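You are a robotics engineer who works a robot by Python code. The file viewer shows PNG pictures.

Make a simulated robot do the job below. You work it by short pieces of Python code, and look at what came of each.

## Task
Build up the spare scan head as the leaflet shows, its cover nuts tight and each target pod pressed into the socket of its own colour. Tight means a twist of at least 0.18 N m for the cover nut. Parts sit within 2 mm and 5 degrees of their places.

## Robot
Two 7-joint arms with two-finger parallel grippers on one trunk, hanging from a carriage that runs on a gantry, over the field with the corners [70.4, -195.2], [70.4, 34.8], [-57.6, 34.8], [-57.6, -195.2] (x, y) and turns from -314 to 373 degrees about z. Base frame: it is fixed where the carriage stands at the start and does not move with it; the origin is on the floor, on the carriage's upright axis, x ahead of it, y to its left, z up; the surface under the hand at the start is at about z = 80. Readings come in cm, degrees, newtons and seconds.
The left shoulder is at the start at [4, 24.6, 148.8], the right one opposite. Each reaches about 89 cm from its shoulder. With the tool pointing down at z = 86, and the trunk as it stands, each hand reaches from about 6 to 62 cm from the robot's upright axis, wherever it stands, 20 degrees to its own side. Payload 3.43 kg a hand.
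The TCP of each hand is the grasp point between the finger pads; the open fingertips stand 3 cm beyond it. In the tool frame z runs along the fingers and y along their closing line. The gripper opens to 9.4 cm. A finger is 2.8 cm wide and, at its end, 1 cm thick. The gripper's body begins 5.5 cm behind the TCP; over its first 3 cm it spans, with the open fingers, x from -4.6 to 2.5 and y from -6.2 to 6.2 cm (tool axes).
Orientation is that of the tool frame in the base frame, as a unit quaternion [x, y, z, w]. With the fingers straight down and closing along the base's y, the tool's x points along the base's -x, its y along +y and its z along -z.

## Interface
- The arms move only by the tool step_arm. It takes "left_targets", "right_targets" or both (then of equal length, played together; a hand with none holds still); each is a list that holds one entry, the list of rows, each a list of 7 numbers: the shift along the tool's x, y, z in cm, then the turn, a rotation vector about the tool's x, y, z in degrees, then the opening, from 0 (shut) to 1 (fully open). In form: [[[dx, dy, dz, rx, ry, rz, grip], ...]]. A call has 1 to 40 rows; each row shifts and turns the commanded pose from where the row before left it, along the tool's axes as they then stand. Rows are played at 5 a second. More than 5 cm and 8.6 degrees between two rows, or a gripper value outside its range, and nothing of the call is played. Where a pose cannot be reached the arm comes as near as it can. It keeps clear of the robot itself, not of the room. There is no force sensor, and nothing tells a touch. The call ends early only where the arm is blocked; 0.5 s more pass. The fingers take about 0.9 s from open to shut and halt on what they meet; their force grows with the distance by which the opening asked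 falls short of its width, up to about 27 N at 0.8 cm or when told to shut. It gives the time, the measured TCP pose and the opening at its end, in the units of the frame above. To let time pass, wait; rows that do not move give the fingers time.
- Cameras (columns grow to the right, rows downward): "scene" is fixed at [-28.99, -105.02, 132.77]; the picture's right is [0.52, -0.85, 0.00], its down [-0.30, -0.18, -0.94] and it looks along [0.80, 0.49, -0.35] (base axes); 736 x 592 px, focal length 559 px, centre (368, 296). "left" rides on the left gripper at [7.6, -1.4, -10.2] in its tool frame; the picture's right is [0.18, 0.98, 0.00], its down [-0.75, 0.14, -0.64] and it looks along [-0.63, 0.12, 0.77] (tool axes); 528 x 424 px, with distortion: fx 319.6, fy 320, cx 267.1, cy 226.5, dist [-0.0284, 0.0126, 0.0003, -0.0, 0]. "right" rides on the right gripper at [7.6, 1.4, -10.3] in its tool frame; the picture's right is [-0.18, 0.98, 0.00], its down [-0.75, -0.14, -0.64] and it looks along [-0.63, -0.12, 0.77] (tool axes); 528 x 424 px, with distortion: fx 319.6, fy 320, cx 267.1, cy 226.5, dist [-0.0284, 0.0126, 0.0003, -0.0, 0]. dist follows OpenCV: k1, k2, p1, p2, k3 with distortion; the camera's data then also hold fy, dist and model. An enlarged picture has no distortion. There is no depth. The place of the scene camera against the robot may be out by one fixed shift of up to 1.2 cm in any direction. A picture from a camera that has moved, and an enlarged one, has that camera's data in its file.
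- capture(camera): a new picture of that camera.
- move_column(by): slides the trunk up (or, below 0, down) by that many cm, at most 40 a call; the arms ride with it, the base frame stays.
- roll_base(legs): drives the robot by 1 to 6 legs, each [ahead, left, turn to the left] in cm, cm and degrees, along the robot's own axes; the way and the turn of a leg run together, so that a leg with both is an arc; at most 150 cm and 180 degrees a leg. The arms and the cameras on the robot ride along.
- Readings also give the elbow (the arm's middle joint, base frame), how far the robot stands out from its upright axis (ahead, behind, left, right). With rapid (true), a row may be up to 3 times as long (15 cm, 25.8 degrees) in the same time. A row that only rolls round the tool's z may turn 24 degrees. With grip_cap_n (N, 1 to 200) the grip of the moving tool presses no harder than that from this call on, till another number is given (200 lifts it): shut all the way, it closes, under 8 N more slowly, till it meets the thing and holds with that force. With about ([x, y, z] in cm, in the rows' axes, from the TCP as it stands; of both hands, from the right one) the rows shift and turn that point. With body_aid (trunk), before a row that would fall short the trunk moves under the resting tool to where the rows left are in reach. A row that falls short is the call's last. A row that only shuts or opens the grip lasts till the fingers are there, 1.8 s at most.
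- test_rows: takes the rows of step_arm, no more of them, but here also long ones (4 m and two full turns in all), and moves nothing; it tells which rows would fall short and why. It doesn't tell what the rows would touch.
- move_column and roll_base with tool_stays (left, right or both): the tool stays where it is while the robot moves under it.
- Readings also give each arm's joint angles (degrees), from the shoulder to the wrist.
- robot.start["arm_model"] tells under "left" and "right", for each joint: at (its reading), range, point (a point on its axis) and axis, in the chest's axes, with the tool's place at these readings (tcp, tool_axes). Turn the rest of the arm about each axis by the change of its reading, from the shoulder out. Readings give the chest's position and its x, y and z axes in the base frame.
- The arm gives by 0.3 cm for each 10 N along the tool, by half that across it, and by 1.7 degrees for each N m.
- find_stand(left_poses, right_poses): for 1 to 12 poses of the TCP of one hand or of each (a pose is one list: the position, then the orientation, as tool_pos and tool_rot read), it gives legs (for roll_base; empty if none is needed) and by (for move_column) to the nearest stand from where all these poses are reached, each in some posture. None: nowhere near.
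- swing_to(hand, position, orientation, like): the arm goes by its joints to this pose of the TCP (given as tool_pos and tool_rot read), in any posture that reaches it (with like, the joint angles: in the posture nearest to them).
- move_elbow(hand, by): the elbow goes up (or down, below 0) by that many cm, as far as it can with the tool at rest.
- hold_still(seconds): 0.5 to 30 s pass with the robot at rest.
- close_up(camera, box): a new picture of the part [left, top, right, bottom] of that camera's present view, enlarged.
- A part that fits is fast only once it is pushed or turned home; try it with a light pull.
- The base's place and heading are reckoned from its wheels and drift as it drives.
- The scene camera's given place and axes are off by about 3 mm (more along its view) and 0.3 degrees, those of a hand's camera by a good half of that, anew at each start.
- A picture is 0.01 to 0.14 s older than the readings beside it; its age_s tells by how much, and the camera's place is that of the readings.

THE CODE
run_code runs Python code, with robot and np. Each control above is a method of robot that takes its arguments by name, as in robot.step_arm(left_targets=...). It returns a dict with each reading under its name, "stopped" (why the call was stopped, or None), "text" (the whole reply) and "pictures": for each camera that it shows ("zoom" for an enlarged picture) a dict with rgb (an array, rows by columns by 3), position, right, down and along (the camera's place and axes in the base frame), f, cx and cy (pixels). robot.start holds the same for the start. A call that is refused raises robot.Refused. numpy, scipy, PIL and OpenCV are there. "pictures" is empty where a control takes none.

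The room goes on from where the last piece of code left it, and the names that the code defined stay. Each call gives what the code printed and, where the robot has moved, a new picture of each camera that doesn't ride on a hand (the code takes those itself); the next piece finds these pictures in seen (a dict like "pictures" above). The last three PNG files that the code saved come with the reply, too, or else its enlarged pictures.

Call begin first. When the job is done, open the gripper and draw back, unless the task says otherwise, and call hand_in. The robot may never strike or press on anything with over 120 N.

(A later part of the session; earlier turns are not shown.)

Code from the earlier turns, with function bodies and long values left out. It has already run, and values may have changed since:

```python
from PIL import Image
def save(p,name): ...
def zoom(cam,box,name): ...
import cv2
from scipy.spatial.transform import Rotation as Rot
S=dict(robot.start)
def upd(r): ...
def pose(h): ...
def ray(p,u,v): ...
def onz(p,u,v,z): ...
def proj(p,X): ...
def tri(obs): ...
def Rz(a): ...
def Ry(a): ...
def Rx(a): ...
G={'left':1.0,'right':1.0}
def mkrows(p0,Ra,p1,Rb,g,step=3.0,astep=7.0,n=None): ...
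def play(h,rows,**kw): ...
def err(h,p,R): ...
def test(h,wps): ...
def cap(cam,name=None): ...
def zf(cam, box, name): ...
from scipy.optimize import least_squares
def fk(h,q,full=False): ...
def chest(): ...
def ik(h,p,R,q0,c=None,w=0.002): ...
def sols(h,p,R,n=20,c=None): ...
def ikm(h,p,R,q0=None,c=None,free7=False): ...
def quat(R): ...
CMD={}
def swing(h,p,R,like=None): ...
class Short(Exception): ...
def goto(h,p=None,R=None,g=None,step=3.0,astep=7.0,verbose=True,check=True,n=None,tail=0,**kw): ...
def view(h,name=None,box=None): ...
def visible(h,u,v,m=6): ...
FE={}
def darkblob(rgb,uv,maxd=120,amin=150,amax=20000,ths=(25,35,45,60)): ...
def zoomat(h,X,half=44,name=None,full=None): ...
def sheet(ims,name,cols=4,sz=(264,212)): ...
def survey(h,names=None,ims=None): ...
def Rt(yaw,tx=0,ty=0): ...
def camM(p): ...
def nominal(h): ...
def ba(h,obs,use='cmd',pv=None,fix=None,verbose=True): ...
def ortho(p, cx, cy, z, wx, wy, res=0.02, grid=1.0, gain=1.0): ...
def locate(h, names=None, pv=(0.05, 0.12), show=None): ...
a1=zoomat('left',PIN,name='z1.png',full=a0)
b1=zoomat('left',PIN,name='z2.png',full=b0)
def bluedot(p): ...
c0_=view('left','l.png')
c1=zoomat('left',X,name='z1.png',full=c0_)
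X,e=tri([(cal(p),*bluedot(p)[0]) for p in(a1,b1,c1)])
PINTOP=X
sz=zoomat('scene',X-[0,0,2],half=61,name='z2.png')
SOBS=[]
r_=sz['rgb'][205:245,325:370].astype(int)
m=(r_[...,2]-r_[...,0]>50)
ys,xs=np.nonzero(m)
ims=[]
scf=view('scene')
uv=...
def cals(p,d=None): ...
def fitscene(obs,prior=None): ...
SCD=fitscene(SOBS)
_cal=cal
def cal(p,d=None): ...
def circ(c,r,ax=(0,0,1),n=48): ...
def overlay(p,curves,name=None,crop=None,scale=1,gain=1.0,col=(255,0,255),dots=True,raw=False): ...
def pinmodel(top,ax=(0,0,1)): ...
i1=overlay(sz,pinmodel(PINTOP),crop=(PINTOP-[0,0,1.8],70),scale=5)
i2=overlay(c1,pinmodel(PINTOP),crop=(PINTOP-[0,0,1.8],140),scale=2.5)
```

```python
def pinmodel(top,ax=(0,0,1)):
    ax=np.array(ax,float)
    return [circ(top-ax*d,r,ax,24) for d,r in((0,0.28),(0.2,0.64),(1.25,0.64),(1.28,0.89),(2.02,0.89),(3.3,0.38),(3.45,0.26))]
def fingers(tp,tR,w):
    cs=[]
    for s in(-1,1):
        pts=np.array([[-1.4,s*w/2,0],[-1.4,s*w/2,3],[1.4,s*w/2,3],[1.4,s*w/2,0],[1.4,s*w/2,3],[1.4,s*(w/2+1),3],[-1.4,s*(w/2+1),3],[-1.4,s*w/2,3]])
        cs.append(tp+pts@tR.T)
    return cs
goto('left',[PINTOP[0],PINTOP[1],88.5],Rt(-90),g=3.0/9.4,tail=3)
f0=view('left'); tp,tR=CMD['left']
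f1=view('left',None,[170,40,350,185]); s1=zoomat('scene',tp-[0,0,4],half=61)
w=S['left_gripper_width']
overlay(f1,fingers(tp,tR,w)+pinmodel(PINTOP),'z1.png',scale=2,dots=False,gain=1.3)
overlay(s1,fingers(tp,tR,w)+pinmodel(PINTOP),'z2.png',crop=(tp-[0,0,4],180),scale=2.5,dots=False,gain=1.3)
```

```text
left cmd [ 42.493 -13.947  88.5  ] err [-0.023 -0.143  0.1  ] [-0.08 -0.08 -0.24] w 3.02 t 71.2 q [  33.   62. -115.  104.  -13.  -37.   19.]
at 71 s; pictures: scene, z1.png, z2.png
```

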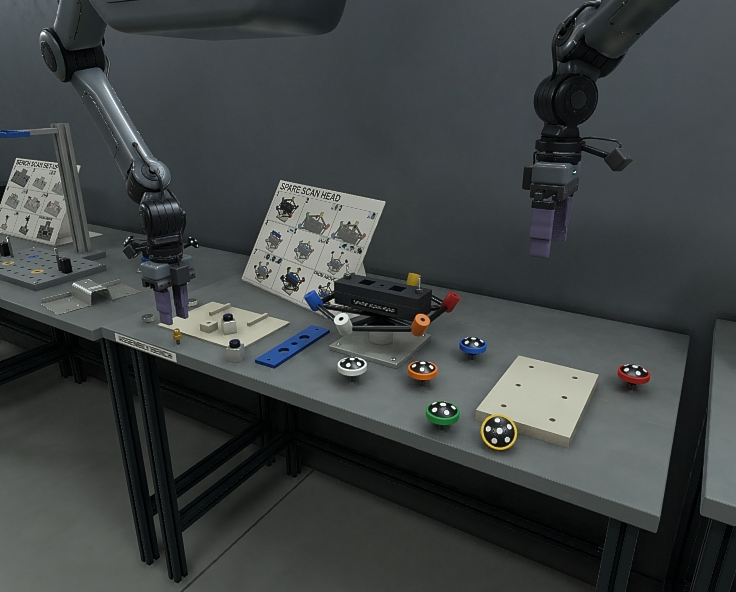

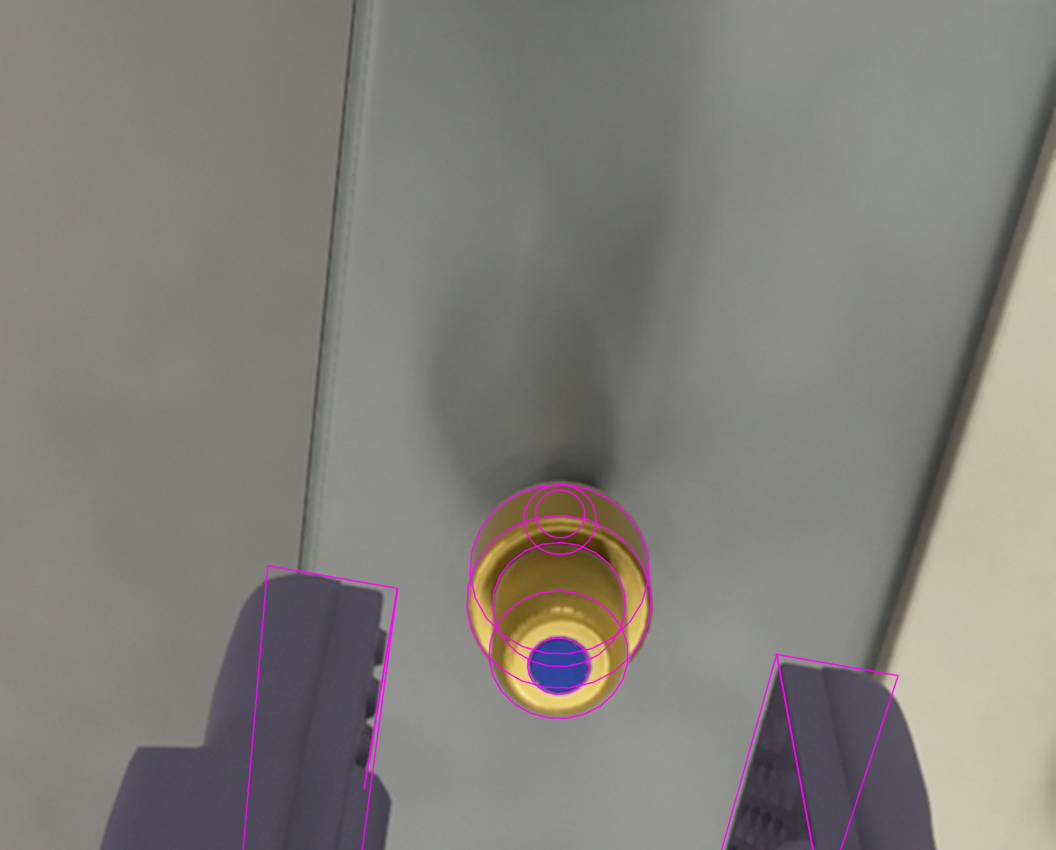

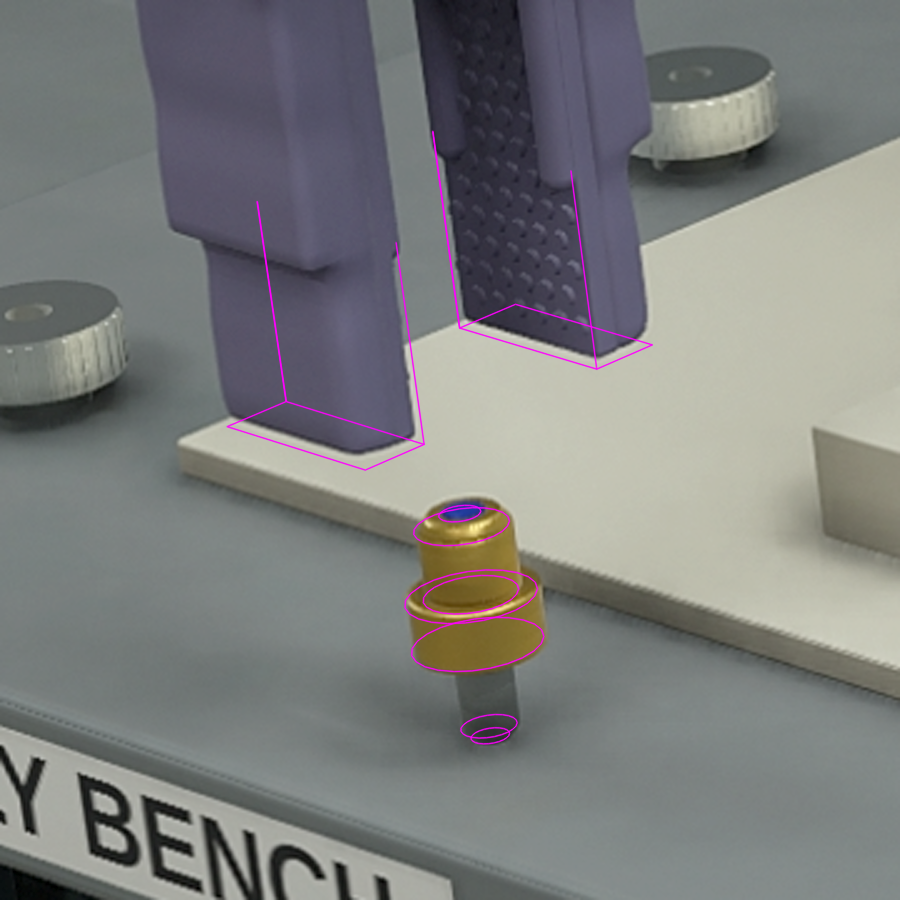

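```python
TIP=2.85
def fingers(tp,tR,w):
    cs=[]
    for s in(-1,1):
        pts=np.array([[-1.4,s*w/2,0],[-1.4,s*w/2,TIP],[1.4,s*w/2,TIP],[1.4,s*w/2,0],[1.4,s*w/2,TIP],[1.4,s*(w/2+1),TIP],[-1.4,s*(w/2+1),TIP],[-1.4,s*w/2,TIP]])
        cs.append(tp+pts@tR.T)
    return cs
def intool(p,uv,zt):
    # point on the ray of uv at tool z = zt, in the tool frame
    q=cal(p); o,d=ray(q,*uv); tp,tR=q['tool']; o=tR.T@(o-tp); d=tR.T@d
    return o+d*(zt-o[2])/d[2]
goto('left',[PINTOP[0],PINTOP[1],85.35],step=1.0,tail=1)
f1=view('left',None,[200,90,330,194]); tp,tR=CMD['left']
print('dot in tool',intool(f1,bluedot(f1)[0],85.35-PINTOP[2]))
s1=zoomat('scene',tp-[0,0,3],half=61); w=S['left_gripper_width']
i1=overlay(f1,fingers(tp,tR,w)+pinmodel(PINTOP),None,scale=1.5,dots=False,gain=1.3)
i2=overlay(s1,fingers(tp,tR,w)+pinmodel(PINTOP),None,crop=(tp-[0,0,3],106),scale=3,dots=False,gain=1.3)
def hs(ims,name):
    H=max(i.shape[0] for i in ims); Image.fromarray(np.hstack([np.pad(i,((0,H-i.shape[0]),(0,0),(0,0))) for i in ims])).save(name)
hs([i1,i2],'s.png')
```

```text
left cmd [ 42.493 -13.947  85.35 ] err [ 0.037 -0.053  0.08 ] [ 0.08 -0.08 -0.24] w 3.02 t 72.4 q [  30.   58. -114.   98.  -11.  -34.   19.]
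dot in tool [-0.015 -0.04   1.809]
at 72 s; pictures: scene, s.png
```

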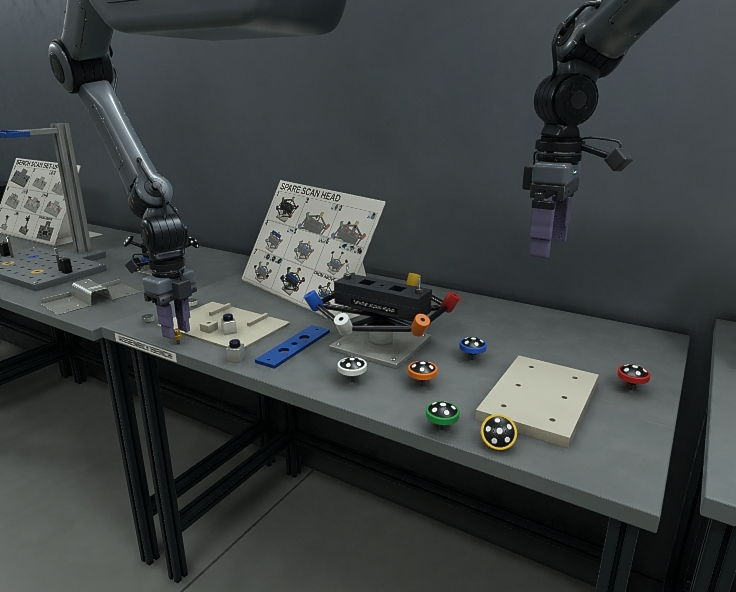

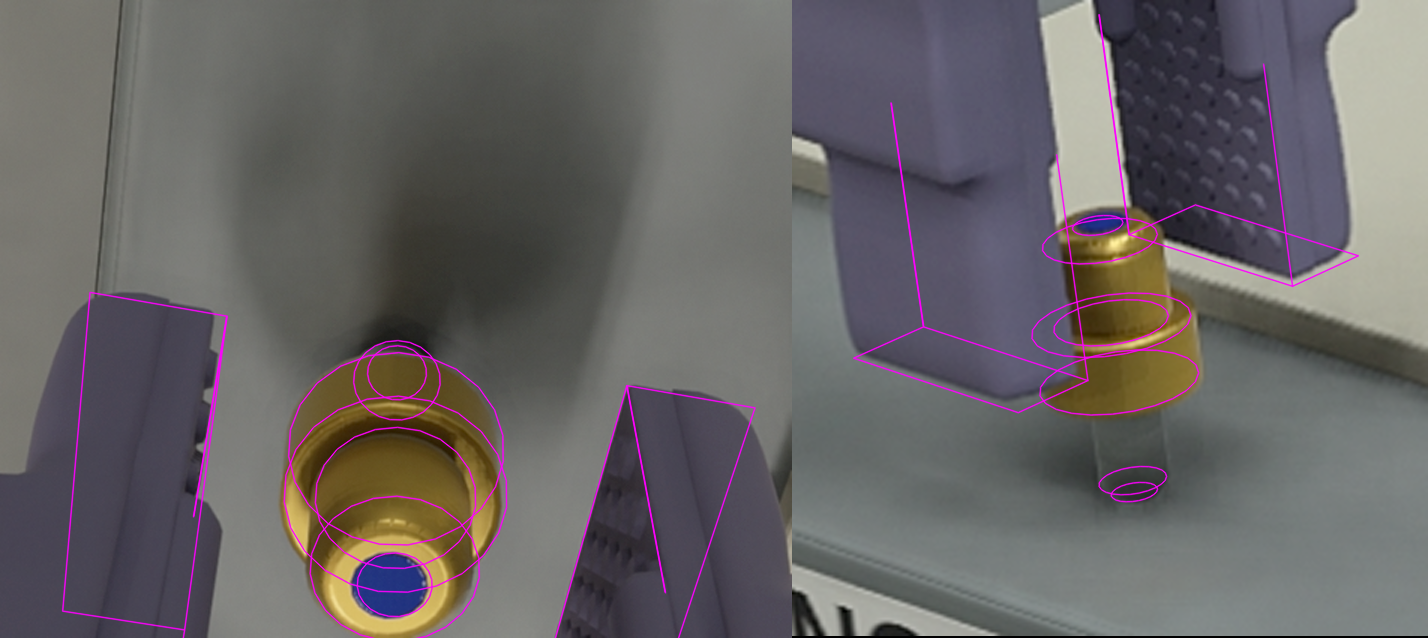

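```python
def grip(h,ws,**kw):
    rows=[[0,0,0,0,0,0,float(np.clip(w/9.4,0,1))] for w in ws]; G[h]=rows[-1][6]
    r=play(h,rows,**kw); print('width',S[h+'_gripper_width'],'t',S['clock']); return r
goto('left',[PINTOP[0],PINTOP[1],85.27],verbose=False)
grip('left',[2.4,1.9,1.5,1.1,0.7,0,0])
f1=view('left',None,[200,90,330,194]); print('dot in tool',intool(f1,bluedot(f1)[0],85.27-PINTOP[2]))
goto('left',[PINTOP[0],PINTOP[1],89],step=1.0,tail=1)
f2=view('left',None,[200,90,330,194]); d_=intool(f2,bluedot(f2)[0],85.27-PINTOP[2]); print('dot in tool',d_)
tp,tR=CMD['left']; top=tp+tR@d_
s1=zoomat('scene',tp-[0,0,3],half=61); w=S['left_gripper_width']
i1=overlay(f2,fingers(tp,tR,w)+pinmodel(top),None,scale=1.5,dots=False,gain=1.3)
i2=overlay(s1,fingers(tp,tR,w)+pinmodel(top),None,crop=(tp-[0,0,3],106),scale=3,dots=False,gain=1.3)
hs([i1,i2],'s.png')
```

```text
width 1.18 t 75.1
Traceback (most recent call last):
  File "code32", line 7, in <module>
    f1=view('left',None,[200,90,330,194]); print('dot in tool',intool(f1,bluedot(f1)[0],85.27-PINTOP[2]))
                                                                         ~~~~~~~^^^^
  File "code27", line 4, in bluedot
    nl,lab,st,ce=cv2.connectedComponentsWithStats(m); i=1+np.argmax(st[1:,4]); return ce[i],st[i,4]
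                                                          ~~~~~~~~~^^^^^^^^^^
ValueError: attempt to get argmax of an empty sequence
at 75 s; pictures: scene, 233_zoom.png
```

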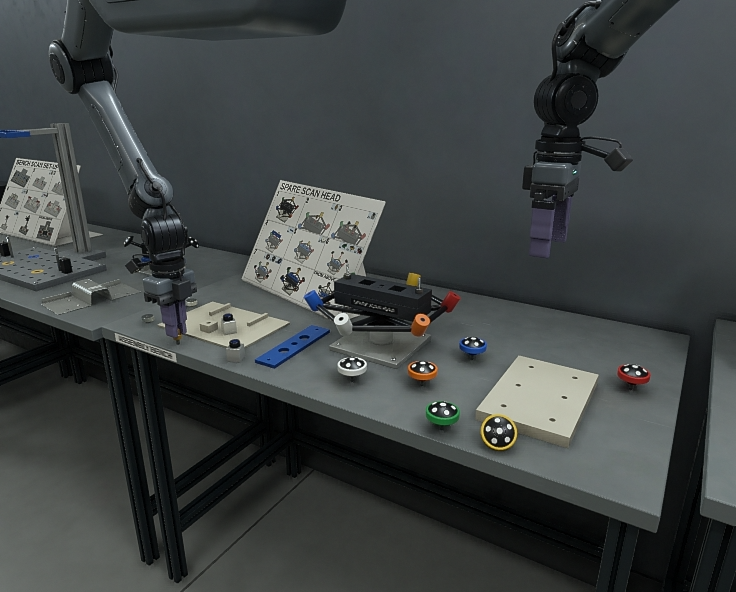

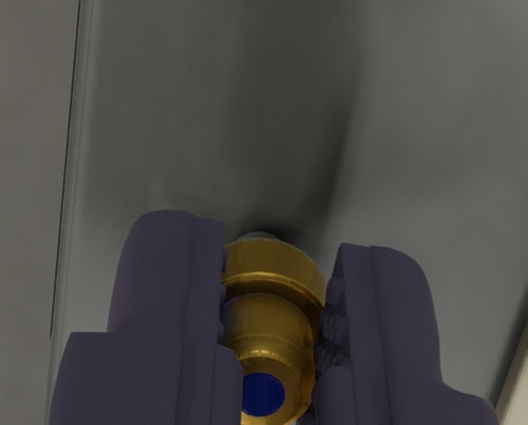

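```python
def bluedot(p):
    r=cv2.GaussianBlur(p['rgb'],(0,0),1).astype(float); m=((r[...,2]>1.8*r[...,0]+8)&(r[...,2]>1.8*r[...,1]+8)).astype(np.uint8)
    nl,lab,st,ce=cv2.connectedComponentsWithStats(m); i=1+np.argmax(st[1:,4]); return ce[i],st[i,4]
goto('left',[PINTOP[0],PINTOP[1],89],step=1.0,tail=1)
f2=view('left',None,[200,90,330,194]); d_=intool(f2,bluedot(f2)[0],85.27-PINTOP[2]); print('dot in tool',d_)
tp,tR=CMD['left']; top=tp+tR@d_
s1=zoomat('scene',tp-[0,0,3],half=61); w=S['left_gripper_width']
i1=overlay(f2,fingers(tp,tR,w)+pinmodel(top),None,scale=1.5,dots=False,gain=1.3)
i2=overlay(s1,fingers(tp,tR,w)+pinmodel(top),None,crop=(tp-[0,0,3],106),scale=3,dots=False,gain=1.3)
hs([i1,i2],'s.png')
```

```text
left cmd [ 42.493 -13.947  89.   ] err [0.027 0.107 0.14 ] [-0.08 -0.08 -0.24] w 1.18 t 76.3 q [  33.   63. -115.  105.  -13.  -37.   19.]
dot in tool [-0.009 -0.013  1.729]
at 76 s; pictures: scene, s.png
```

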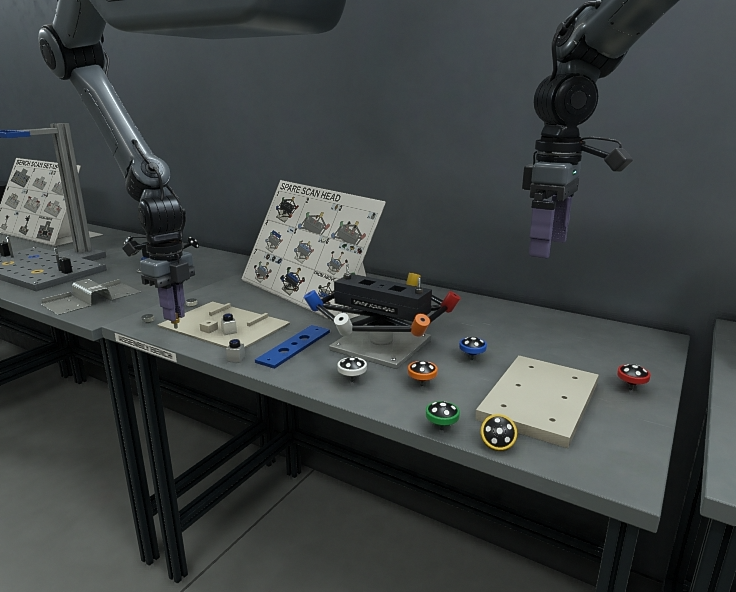

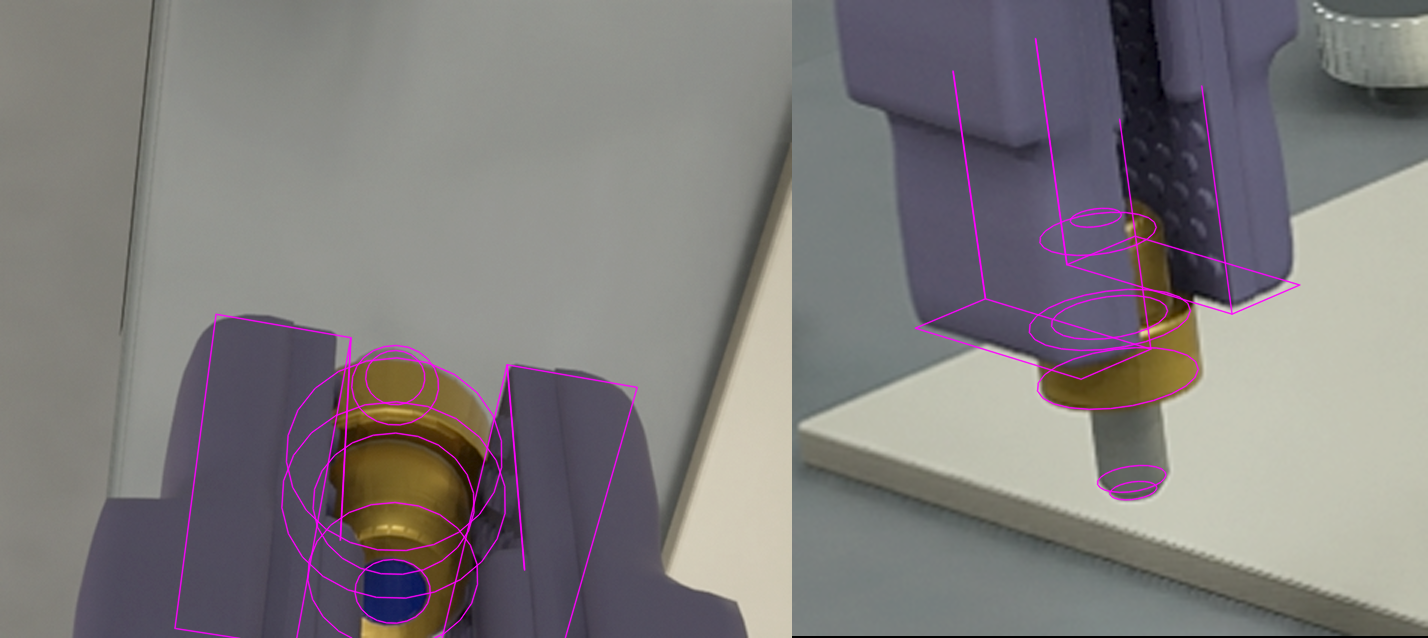

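```python
HC=np.array([64.78,-51.24,93.48])
goto('left',[48,-20,105],step=3)
goto('left',[HC[0],HC[1],105],step=3)
goto('left',[HC[0],HC[1],100.4],step=1.5,tail=2)
def sq(c,s,yaw=-0.15):
    return np.array(c)+np.array([[1,1,0],[1,-1,0],[-1,-1,0],[-1,1,0],[1,1,0]])*s/2@Rz(yaw).T
def headmodel():
    ey=Rz(-0.15)@[0,1,0]
    return [sq(HC,0.83),sq(HC+3.58*ey,2.86),sq(HC-3.58*ey,2.86)]
def pincheck():
    f2=view('left',None,[215,70,315,150]); tp,tR=CMD['left']; top=tp+tR@np.array([-0.01,-0.03,1.73])
    s1=zoomat('scene',HC+[0,0,1],half=61); w=S['left_gripper_width']
    i1=overlay(f2,headmodel()+pinmodel(top)[4:],None,scale=1.5,dots=False,gain=1.8)
    i2=overlay(s1,headmodel()+pinmodel(top)[4:],None,crop=(HC+[0,0,1],80),scale=4,dots=False,gain=1.8)
    hs([i1,i2],'s.png'); return f2,s1
f2,s1=pincheck()
```

```text
left cmd [ 48. -20. 105.] err [ 0.06 -0.01  0.11] [-0.08 -0.08 -0.24] w 1.18 t 78.0 q [  50.   68. -104.  133.  -56.  -45.   53.]
left cmd [ 64.78 -51.24 105.  ] err [0.11 0.05 0.12] [ 0.08  0.08 -0.32] w 1.18 t 80.8 q [  69.    3. -106.   88.  -72.  -20.   85.]
left cmd [ 64.78 -51.24 100.4 ] err [-0.08  0.02 -0.05] [ 0.08 -0.08 -0.32] w 1.18 t 82.1 q [  64.    2. -109.   81.  -66.  -22.   79.]
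at 82 s; pictures: scene, s.png
```

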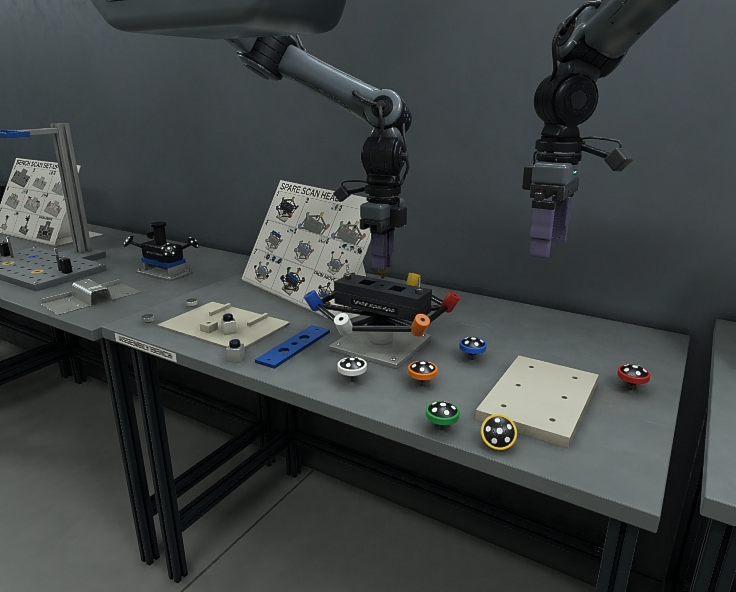

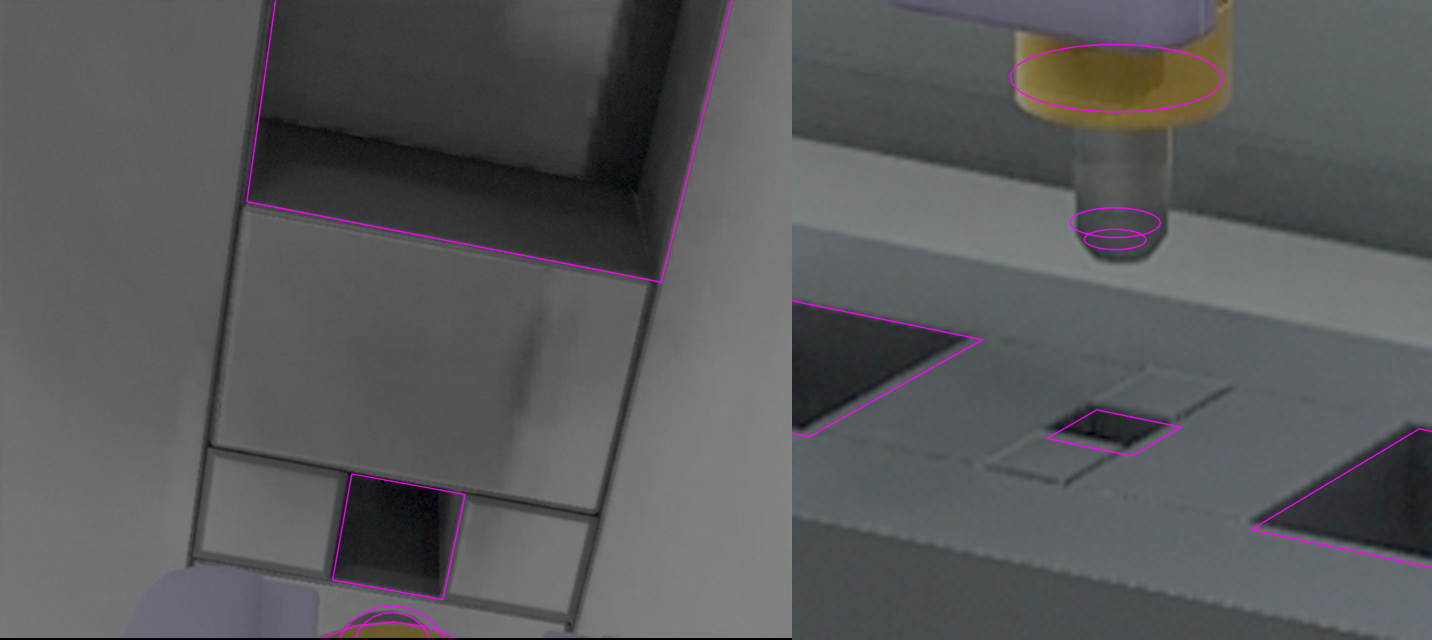

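```python
PT=np.array([HC[0]-0.03,HC[1]+0.08,0])
goto('left',PT+[0,0,99.1],step=0.7,tail=2)
f2,s1=pincheck()
```

```text
left cmd [ 64.75 -51.16  99.1 ] err [-0.02 -0.01  0.01] [-0.08 -0.08 -0.32] w 1.18 t 82.9 q [  63.    1. -110.   79.  -65.  -22.   77.]
at 83 s; pictures: scene, s.png
```

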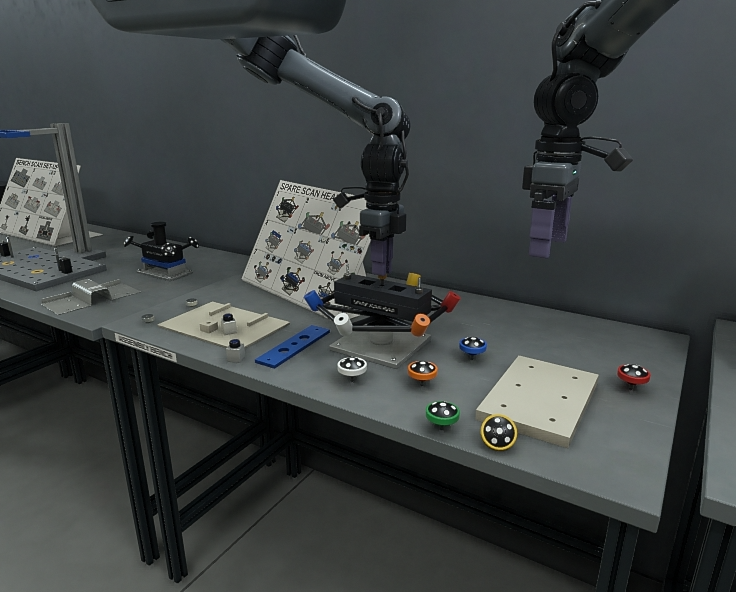

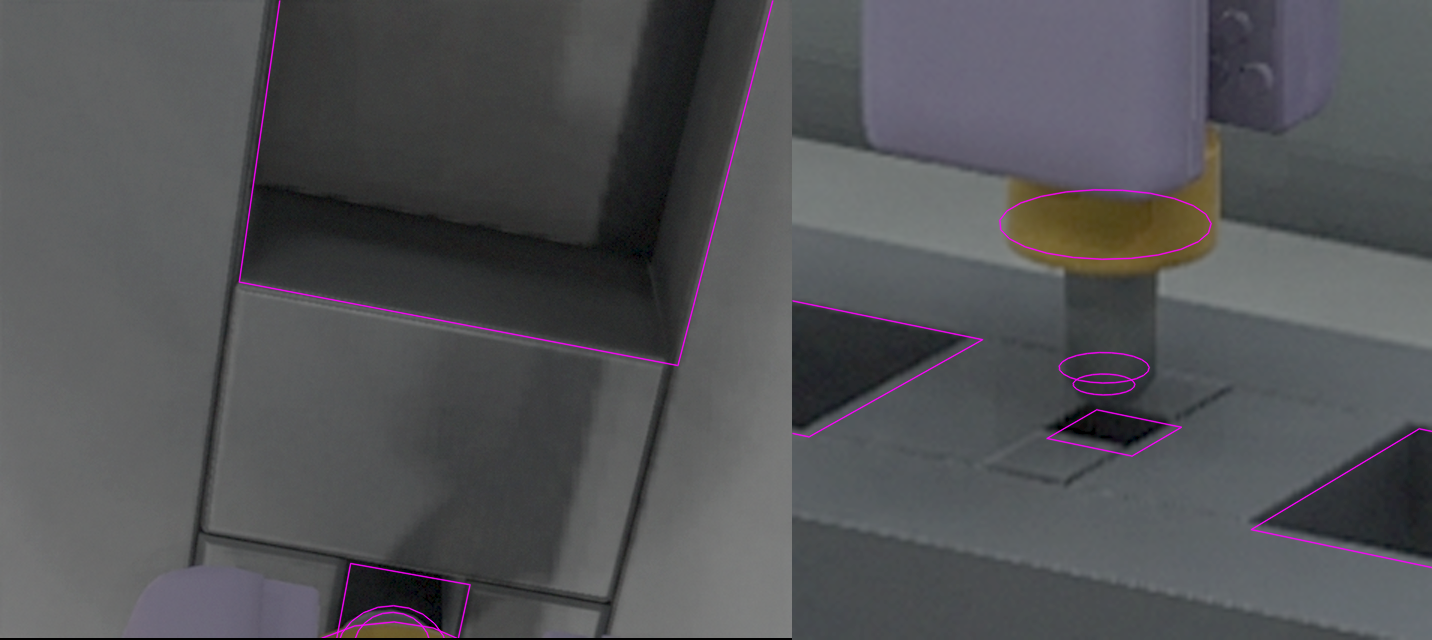

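```python
goto('left',PT+[0,0,98.3],step=0.2,tail=1)
goto('left',PT+[0,0,97.5],step=0.2,tail=2)
f2,s1=pincheck()
```

```text
left cmd [ 64.75 -51.16  98.3 ] err [0.08 0.05 0.18] [ 0.08 -0.08 -0.24] w 1.18 t 84.0 q [  63.    1. -110.   78.  -64.  -22.   76.]
left cmd [ 64.75 -51.16  97.5 ] err [0.18 0.11 0.28] [ 0.08 -0.08 -0.32] w 1.18 t 85.3 q [  62.    1. -111.   76.  -63.  -22.   76.]
at 85 s; pictures: scene, s.png
```

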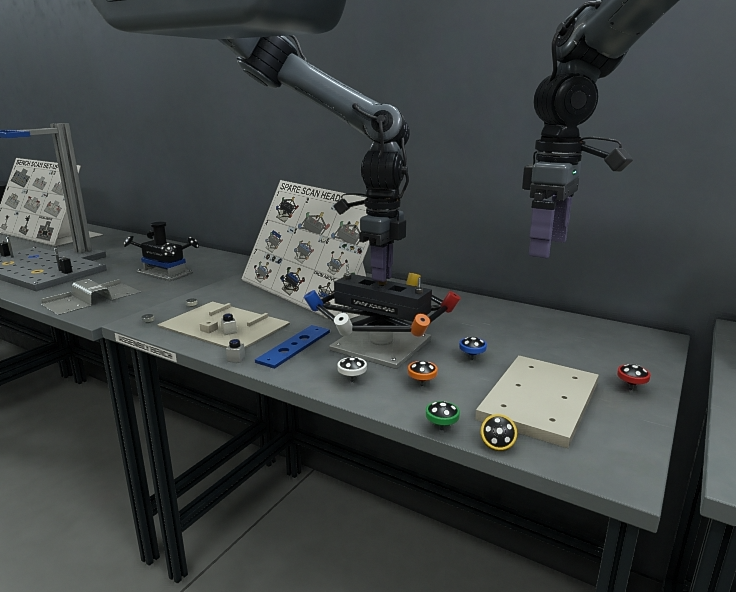

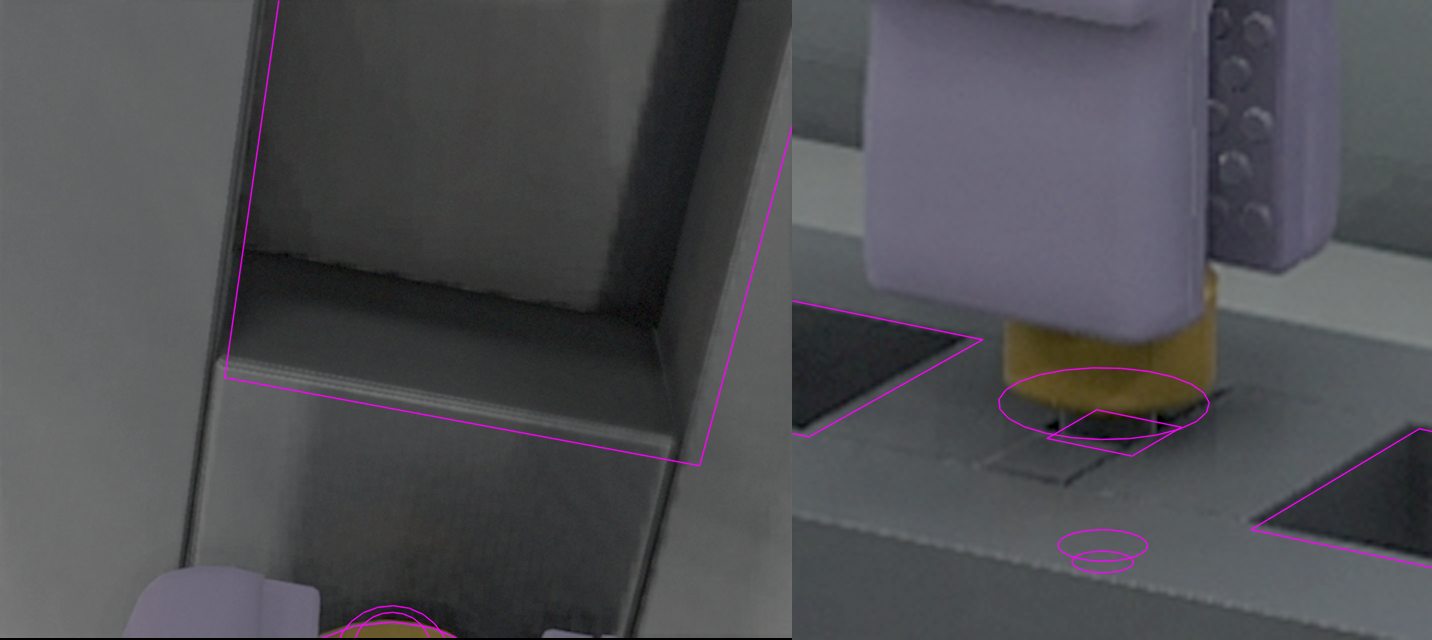

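```python
upd(robot.hold_still(seconds=0.6)); print(S['left_tool_pos'])
sa=zoomat('scene',HC+[0,0,1],half=61)
goto('left',PT+[0,0,97.2],step=0.15,tail=3)
sb=zoomat('scene',HC+[0,0,1],half=61)
hs([overlay(s,headmodel(),None,crop=(HC+[0,0,1],80),scale=4,dots=False,gain=1.8) for s in(sa,sb)],'s.png')
```

```text
[64.93, -51.05, 97.78]
left cmd [ 64.75 -51.16  97.2 ] err [0.13 0.05 0.34] [-0.16 -0.   -0.32] w 1.18 t 87.0 q [  62.    1. -111.   76.  -63.  -22.   75.]
at 87 s; pictures: scene, s.png
```

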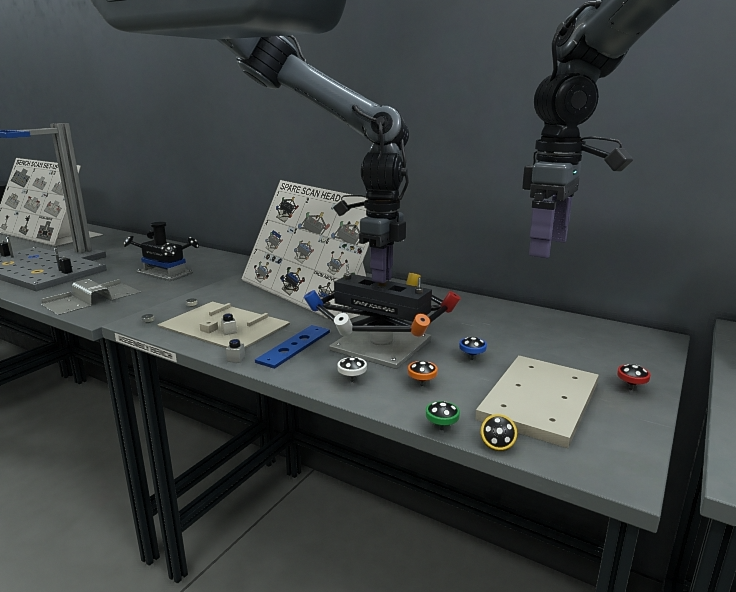

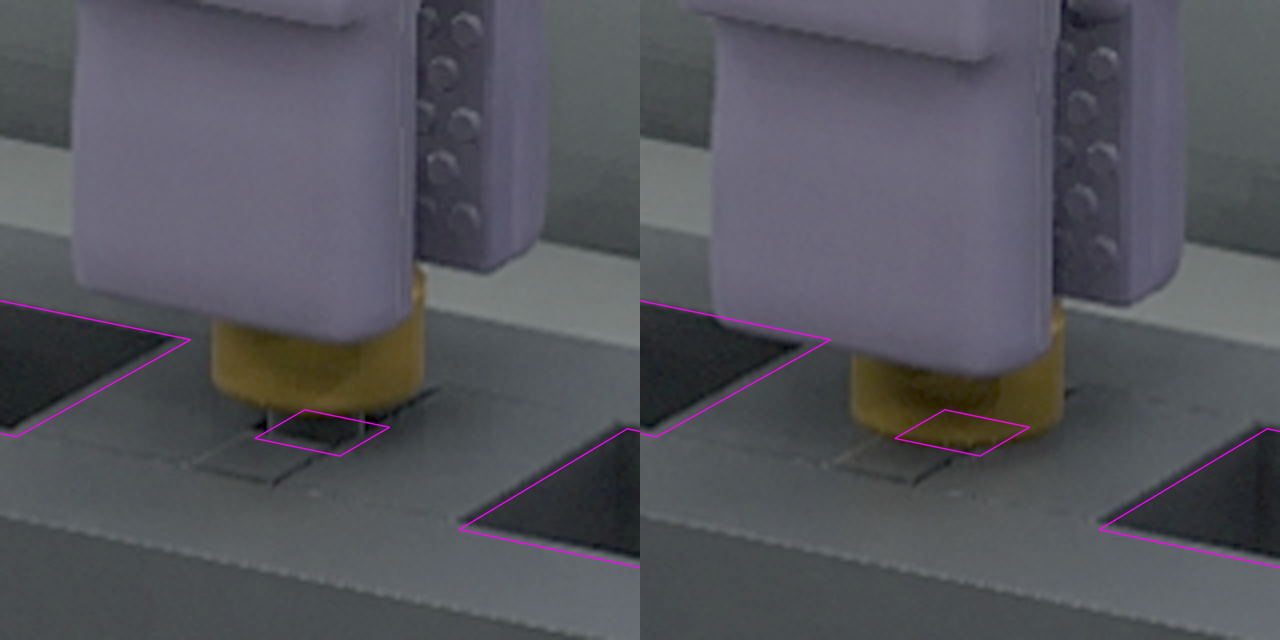

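```python
goto('left',PT+[0,0,96.95],step=0.15,tail=2)
sa=zoomat('scene',HC+[0,0,1],half=61)
goto('left',PT+[0,0,96.75],step=0.1,tail=3)
sb=zoomat('scene',HC+[0,0,1],half=61)
hs([overlay(s,[],None,crop=(HC+[0,0,1],80),scale=4,dots=False,gain=1.8) for s in(sa,sb)],'s.png')
```

```text
left cmd [ 64.75 -51.16  96.95] err [0.05 0.02 0.5 ] [-0.08  0.08 -0.32] w 1.18 t 87.9 q [  62.    0. -111.   76.  -63.  -22.   75.]
left cmd [ 64.75 -51.16  96.75] err [0.05 0.02 0.68] [ 0.08  0.24 -0.49] w 1.18 t 89.2 q [  62.    0. -111.   76.  -63.  -22.   75.]
at 89 s; pictures: scene, s.png
```

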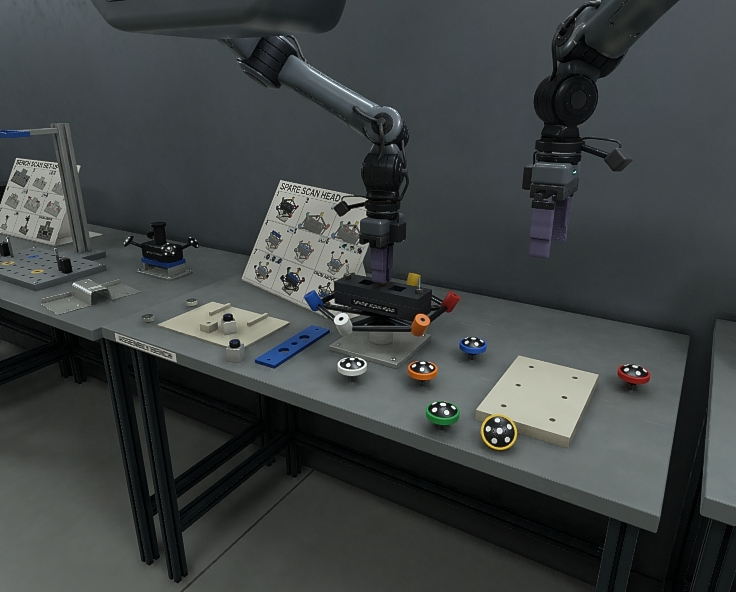

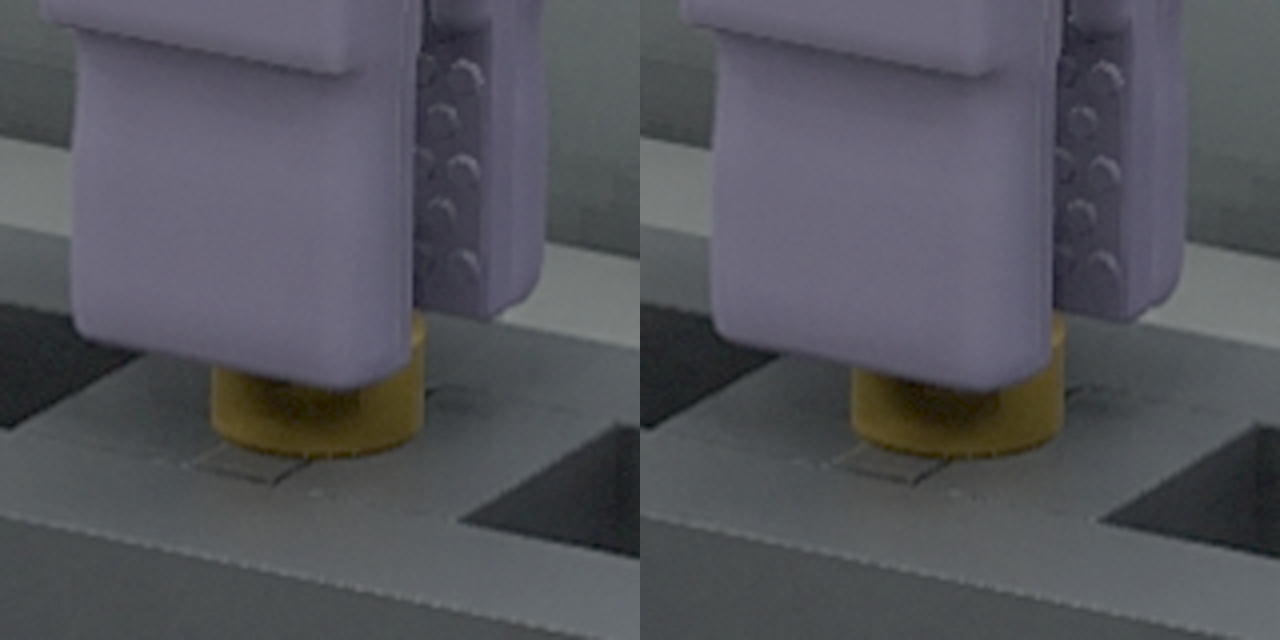

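```python
goto('left',PT+[0,0,97.4],step=0.3,tail=1)
grip('left',[2.0,3.0,3.0])
goto('left',PT+[0,0,106],step=2.0)
goto('left',[48,-29,104],g=1.0)
goto('left',[46,-29,95],step=3)
a0=view('left','l.png')
CA=np.array([43.5,-29.7,83]); CB=np.array([51.3,-20.3,83.3])
a1=zoomat('left',CA,half=55,name='z1.png',full=a0)
sA=zoomat('scene',(CA+CB)/2,half=61,name='z2.png')
```

```text
left cmd [ 64.75 -51.16  97.4 ] err [0.03 0.03 0.04] [-0.24 -0.08 -0.24] w 1.15 t 90.1 q [  62.    0. -112.   76.  -62.  -22.   76.]
width 2.98 t 91.7
left cmd [ 64.75 -51.16 106.  ] err [0.03 0.17 0.05] [-0.16 -0.16 -0.24] w 2.98 t 93.2 q [  71.    3. -107.   90.  -72.  -19.   87.]
left cmd [ 48. -29. 104.] err [0.2  0.07 0.14] [ 0.08 -0.08 -0.16] w 9.39 t 95.6 q [  65.   40. -123.  130.  -60.  -45.   83.]
left cmd [ 46. -29.  95.] err [-0.03  0.14  0.08] [ 0.16  0.   -0.24] w 9.39 t 96.9 q [  53.   39. -125.  115.  -42.  -49.   63.]
at 97 s; pictures: scene, l.png, z1.png, z2.png
```

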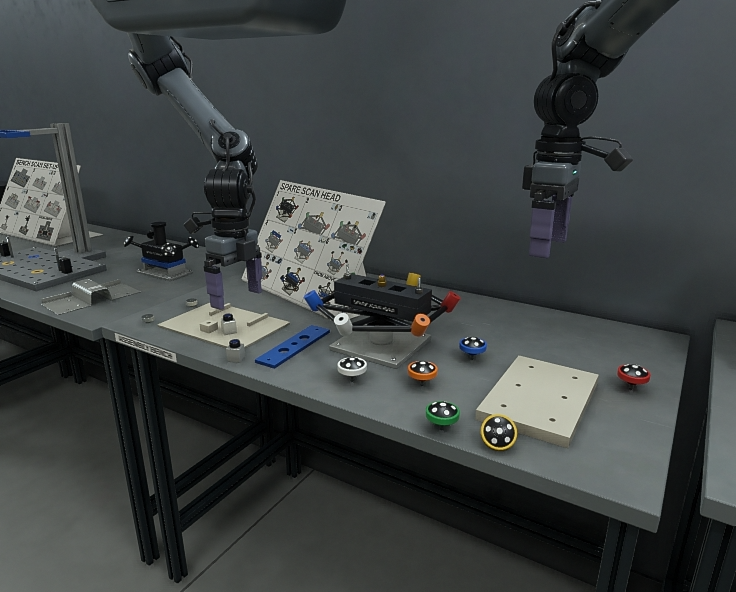

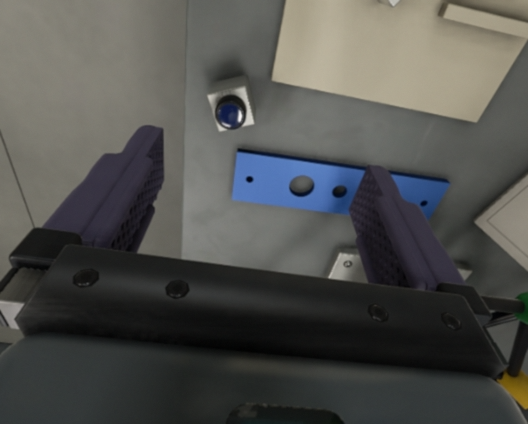

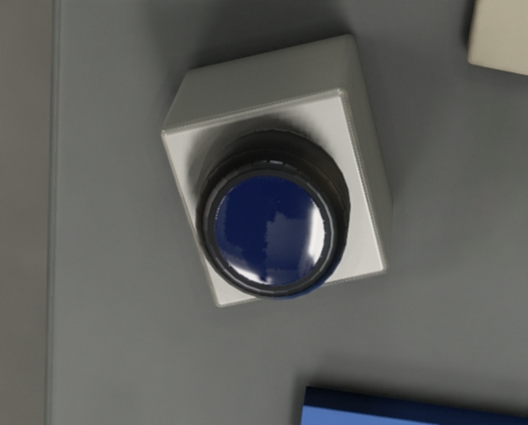

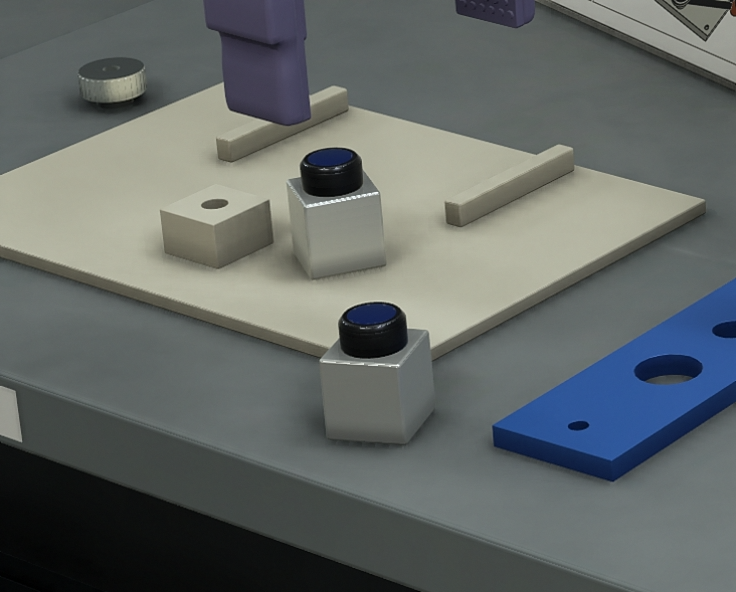

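```python
ZT=80.1
def cubecorners(c,yaw,s,h):
    b=np.array([[1,1],[1,-1],[-1,-1],[-1,1]])*s/2
    b=np.c_[b,np.zeros(4)]@Rz(yaw).T+c
    return np.vstack([b+[0,0,h],b])
def fitcube(obs,x0,fixed={}):
    def f(x):
        C=cubecorners(np.array([x[0],x[1],x[2]]),x[3],x[4],x[5]); res=[]
        for p,uv,top in obs:
            q=cal(p); pr=proj(q,C[:4] if top else C[4:]); i=np.argmin(np.linalg.norm(pr-uv,axis=1))
            dist=np.linalg.norm(C[0]-q['position'])
            res+=list((pr[i]-uv)/q['f']*dist*(0.5 if p['hand']=='scene' else 1))
        for k,v in fixed.items(): res.append((x[k]-v)*3)
        return np.array(res)
    s=least_squares(f,x0); print(s.x,np.abs(s.fun).max()); return s.x
print([onz(cal(a1),*uv,83.1) for uv in[(161,131),(345,89),(388,271),(218,308)]])
obs=[(a1,np.array(uv),True) for uv in[(161,131),(345,89),(388,271),(218,308)]]+[(a1,np.array(uv),False) for uv in[(189,69),(354,33)]]+[(sA,np.array(uv),True) for uv in[(320,360),(400,366),(431,329)]]+[(sA,np.array(uv),False) for uv in[(326,440),(406,445),(435,404)]]
cA=fitcube(obs,[43.5,-29.7,80.1,25,2.8,3.0])
goto('left',[52,-21,95],step=3)
b0=view('left','l.png'); b1=zoomat('left',CB,half=55,name='z1.png',full=b0)
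```

```text
[array([ 41.953, -28.91 ,  83.1  ]), array([ 44.447, -27.864,  83.1  ]), array([ 45.455, -30.337,  83.1  ]), array([ 42.985, -31.392,  83.1  ])]
[ 43.719 -29.624  80.225  22.569   2.7     2.881] 0.052603452692721514
left cmd [ 52. -21.  95.] err [0.02 0.01 0.14] [ 0.08  0.08 -0.24] w 9.39 t 98.3 q [  57.   53. -123.  112.  -37.  -38.   47.]
at 98 s; pictures: scene, l.png, z1.png
```

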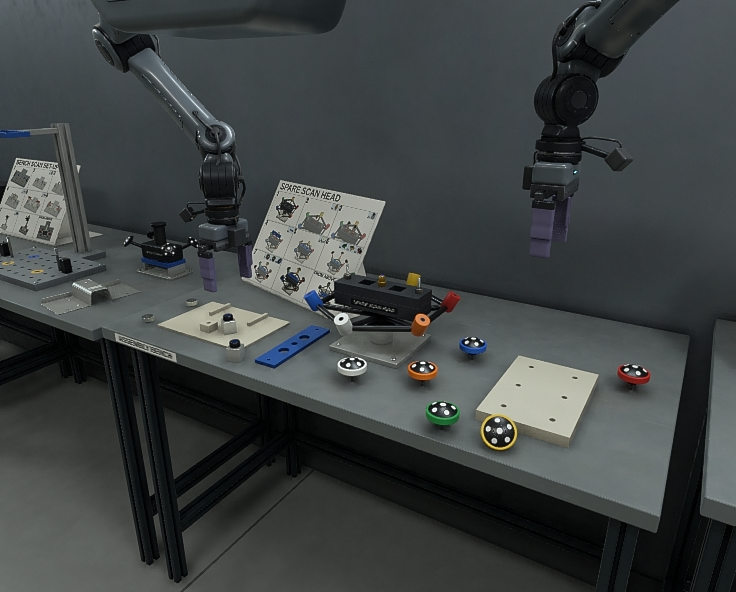

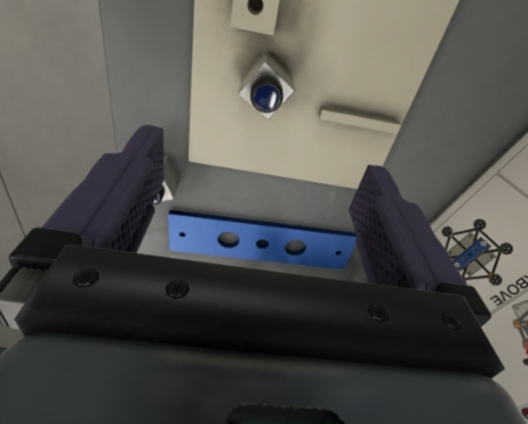

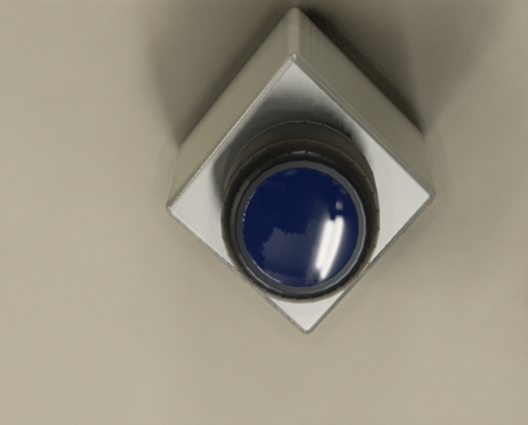

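```python
obs=[(b1,np.array(uv),True) for uv in[(294,54),(436,195),(307,334),(165,208)]]+[(b1,np.array(uv),False) for uv in[(295,5)]]+[(sA,np.array(uv),True) for uv in[(287,182),(305,208),(380,195)]]+[(sA,np.array(uv),False) for uv in[(311,278),(386,265)]]
cB=fitcube(obs,[51.3,-20.3,80.5,52,2.7,2.9])
def cubemodel(c,yaw,s=2.74,h=2.95):
    C=cubecorners(np.array(c,float),yaw,s,h)
    return [C[[0,1,2,3,0]],C[[4,5,6,7,4]]]+[C[[i,i+4]] for i in range(4)]+[circ(np.array(c)+[0,0,h+1.3],1.05)]
RA=Rt(-90+cA[3])
goto('left',[cA[0],cA[1],91],RA,g=4.4/9.4)
goto('left',[cA[0],cA[1],85.2],step=1.5,tail=2)
def cubecheck(c,yaw,extra=[],box=[190,70,350,198]):
    f=view('left',None,box); tp,tR=CMD['left']; w=S['left_gripper_width']
    s1=zoomat('scene',tp-[0,0,4],half=61)
    i1=overlay(f,fingers(tp,tR,w)+cubemodel(c,yaw)+extra,None,scale=1.5,dots=False,gain=1.5)
    i2=overlay(s1,fingers(tp,tR,w)+cubemodel(c,yaw)+extra,None,crop=(tp-[0,0,4],106),scale=3,dots=False,gain=1.5)
    hs([i1,i2],'s.png'); return f,s1
f,s1=cubecheck([cA[0],cA[1],80.15],cA[3])
```

```text
[ 51.858 -19.848  80.733  57.997   2.687   2.802] 0.04786101764480058
left cmd [ 43.719 -29.624  91.   ] err [0.281 0.094 0.03 ] [ 0.03 -0.16 -0.14] w 4.39 t 99.8 q [  41.   40. -118.  109.  -34.  -52.   73.]
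left cmd [ 43.719 -29.624  85.2  ] err [ 0.031  0.214 -0.08 ] [-0.1   0.06 -0.39] w 4.39 t 101.1 q [  38.   35. -121.   96.  -25.  -46.   67.]
at 101 s; pictures: scene, s.png
```

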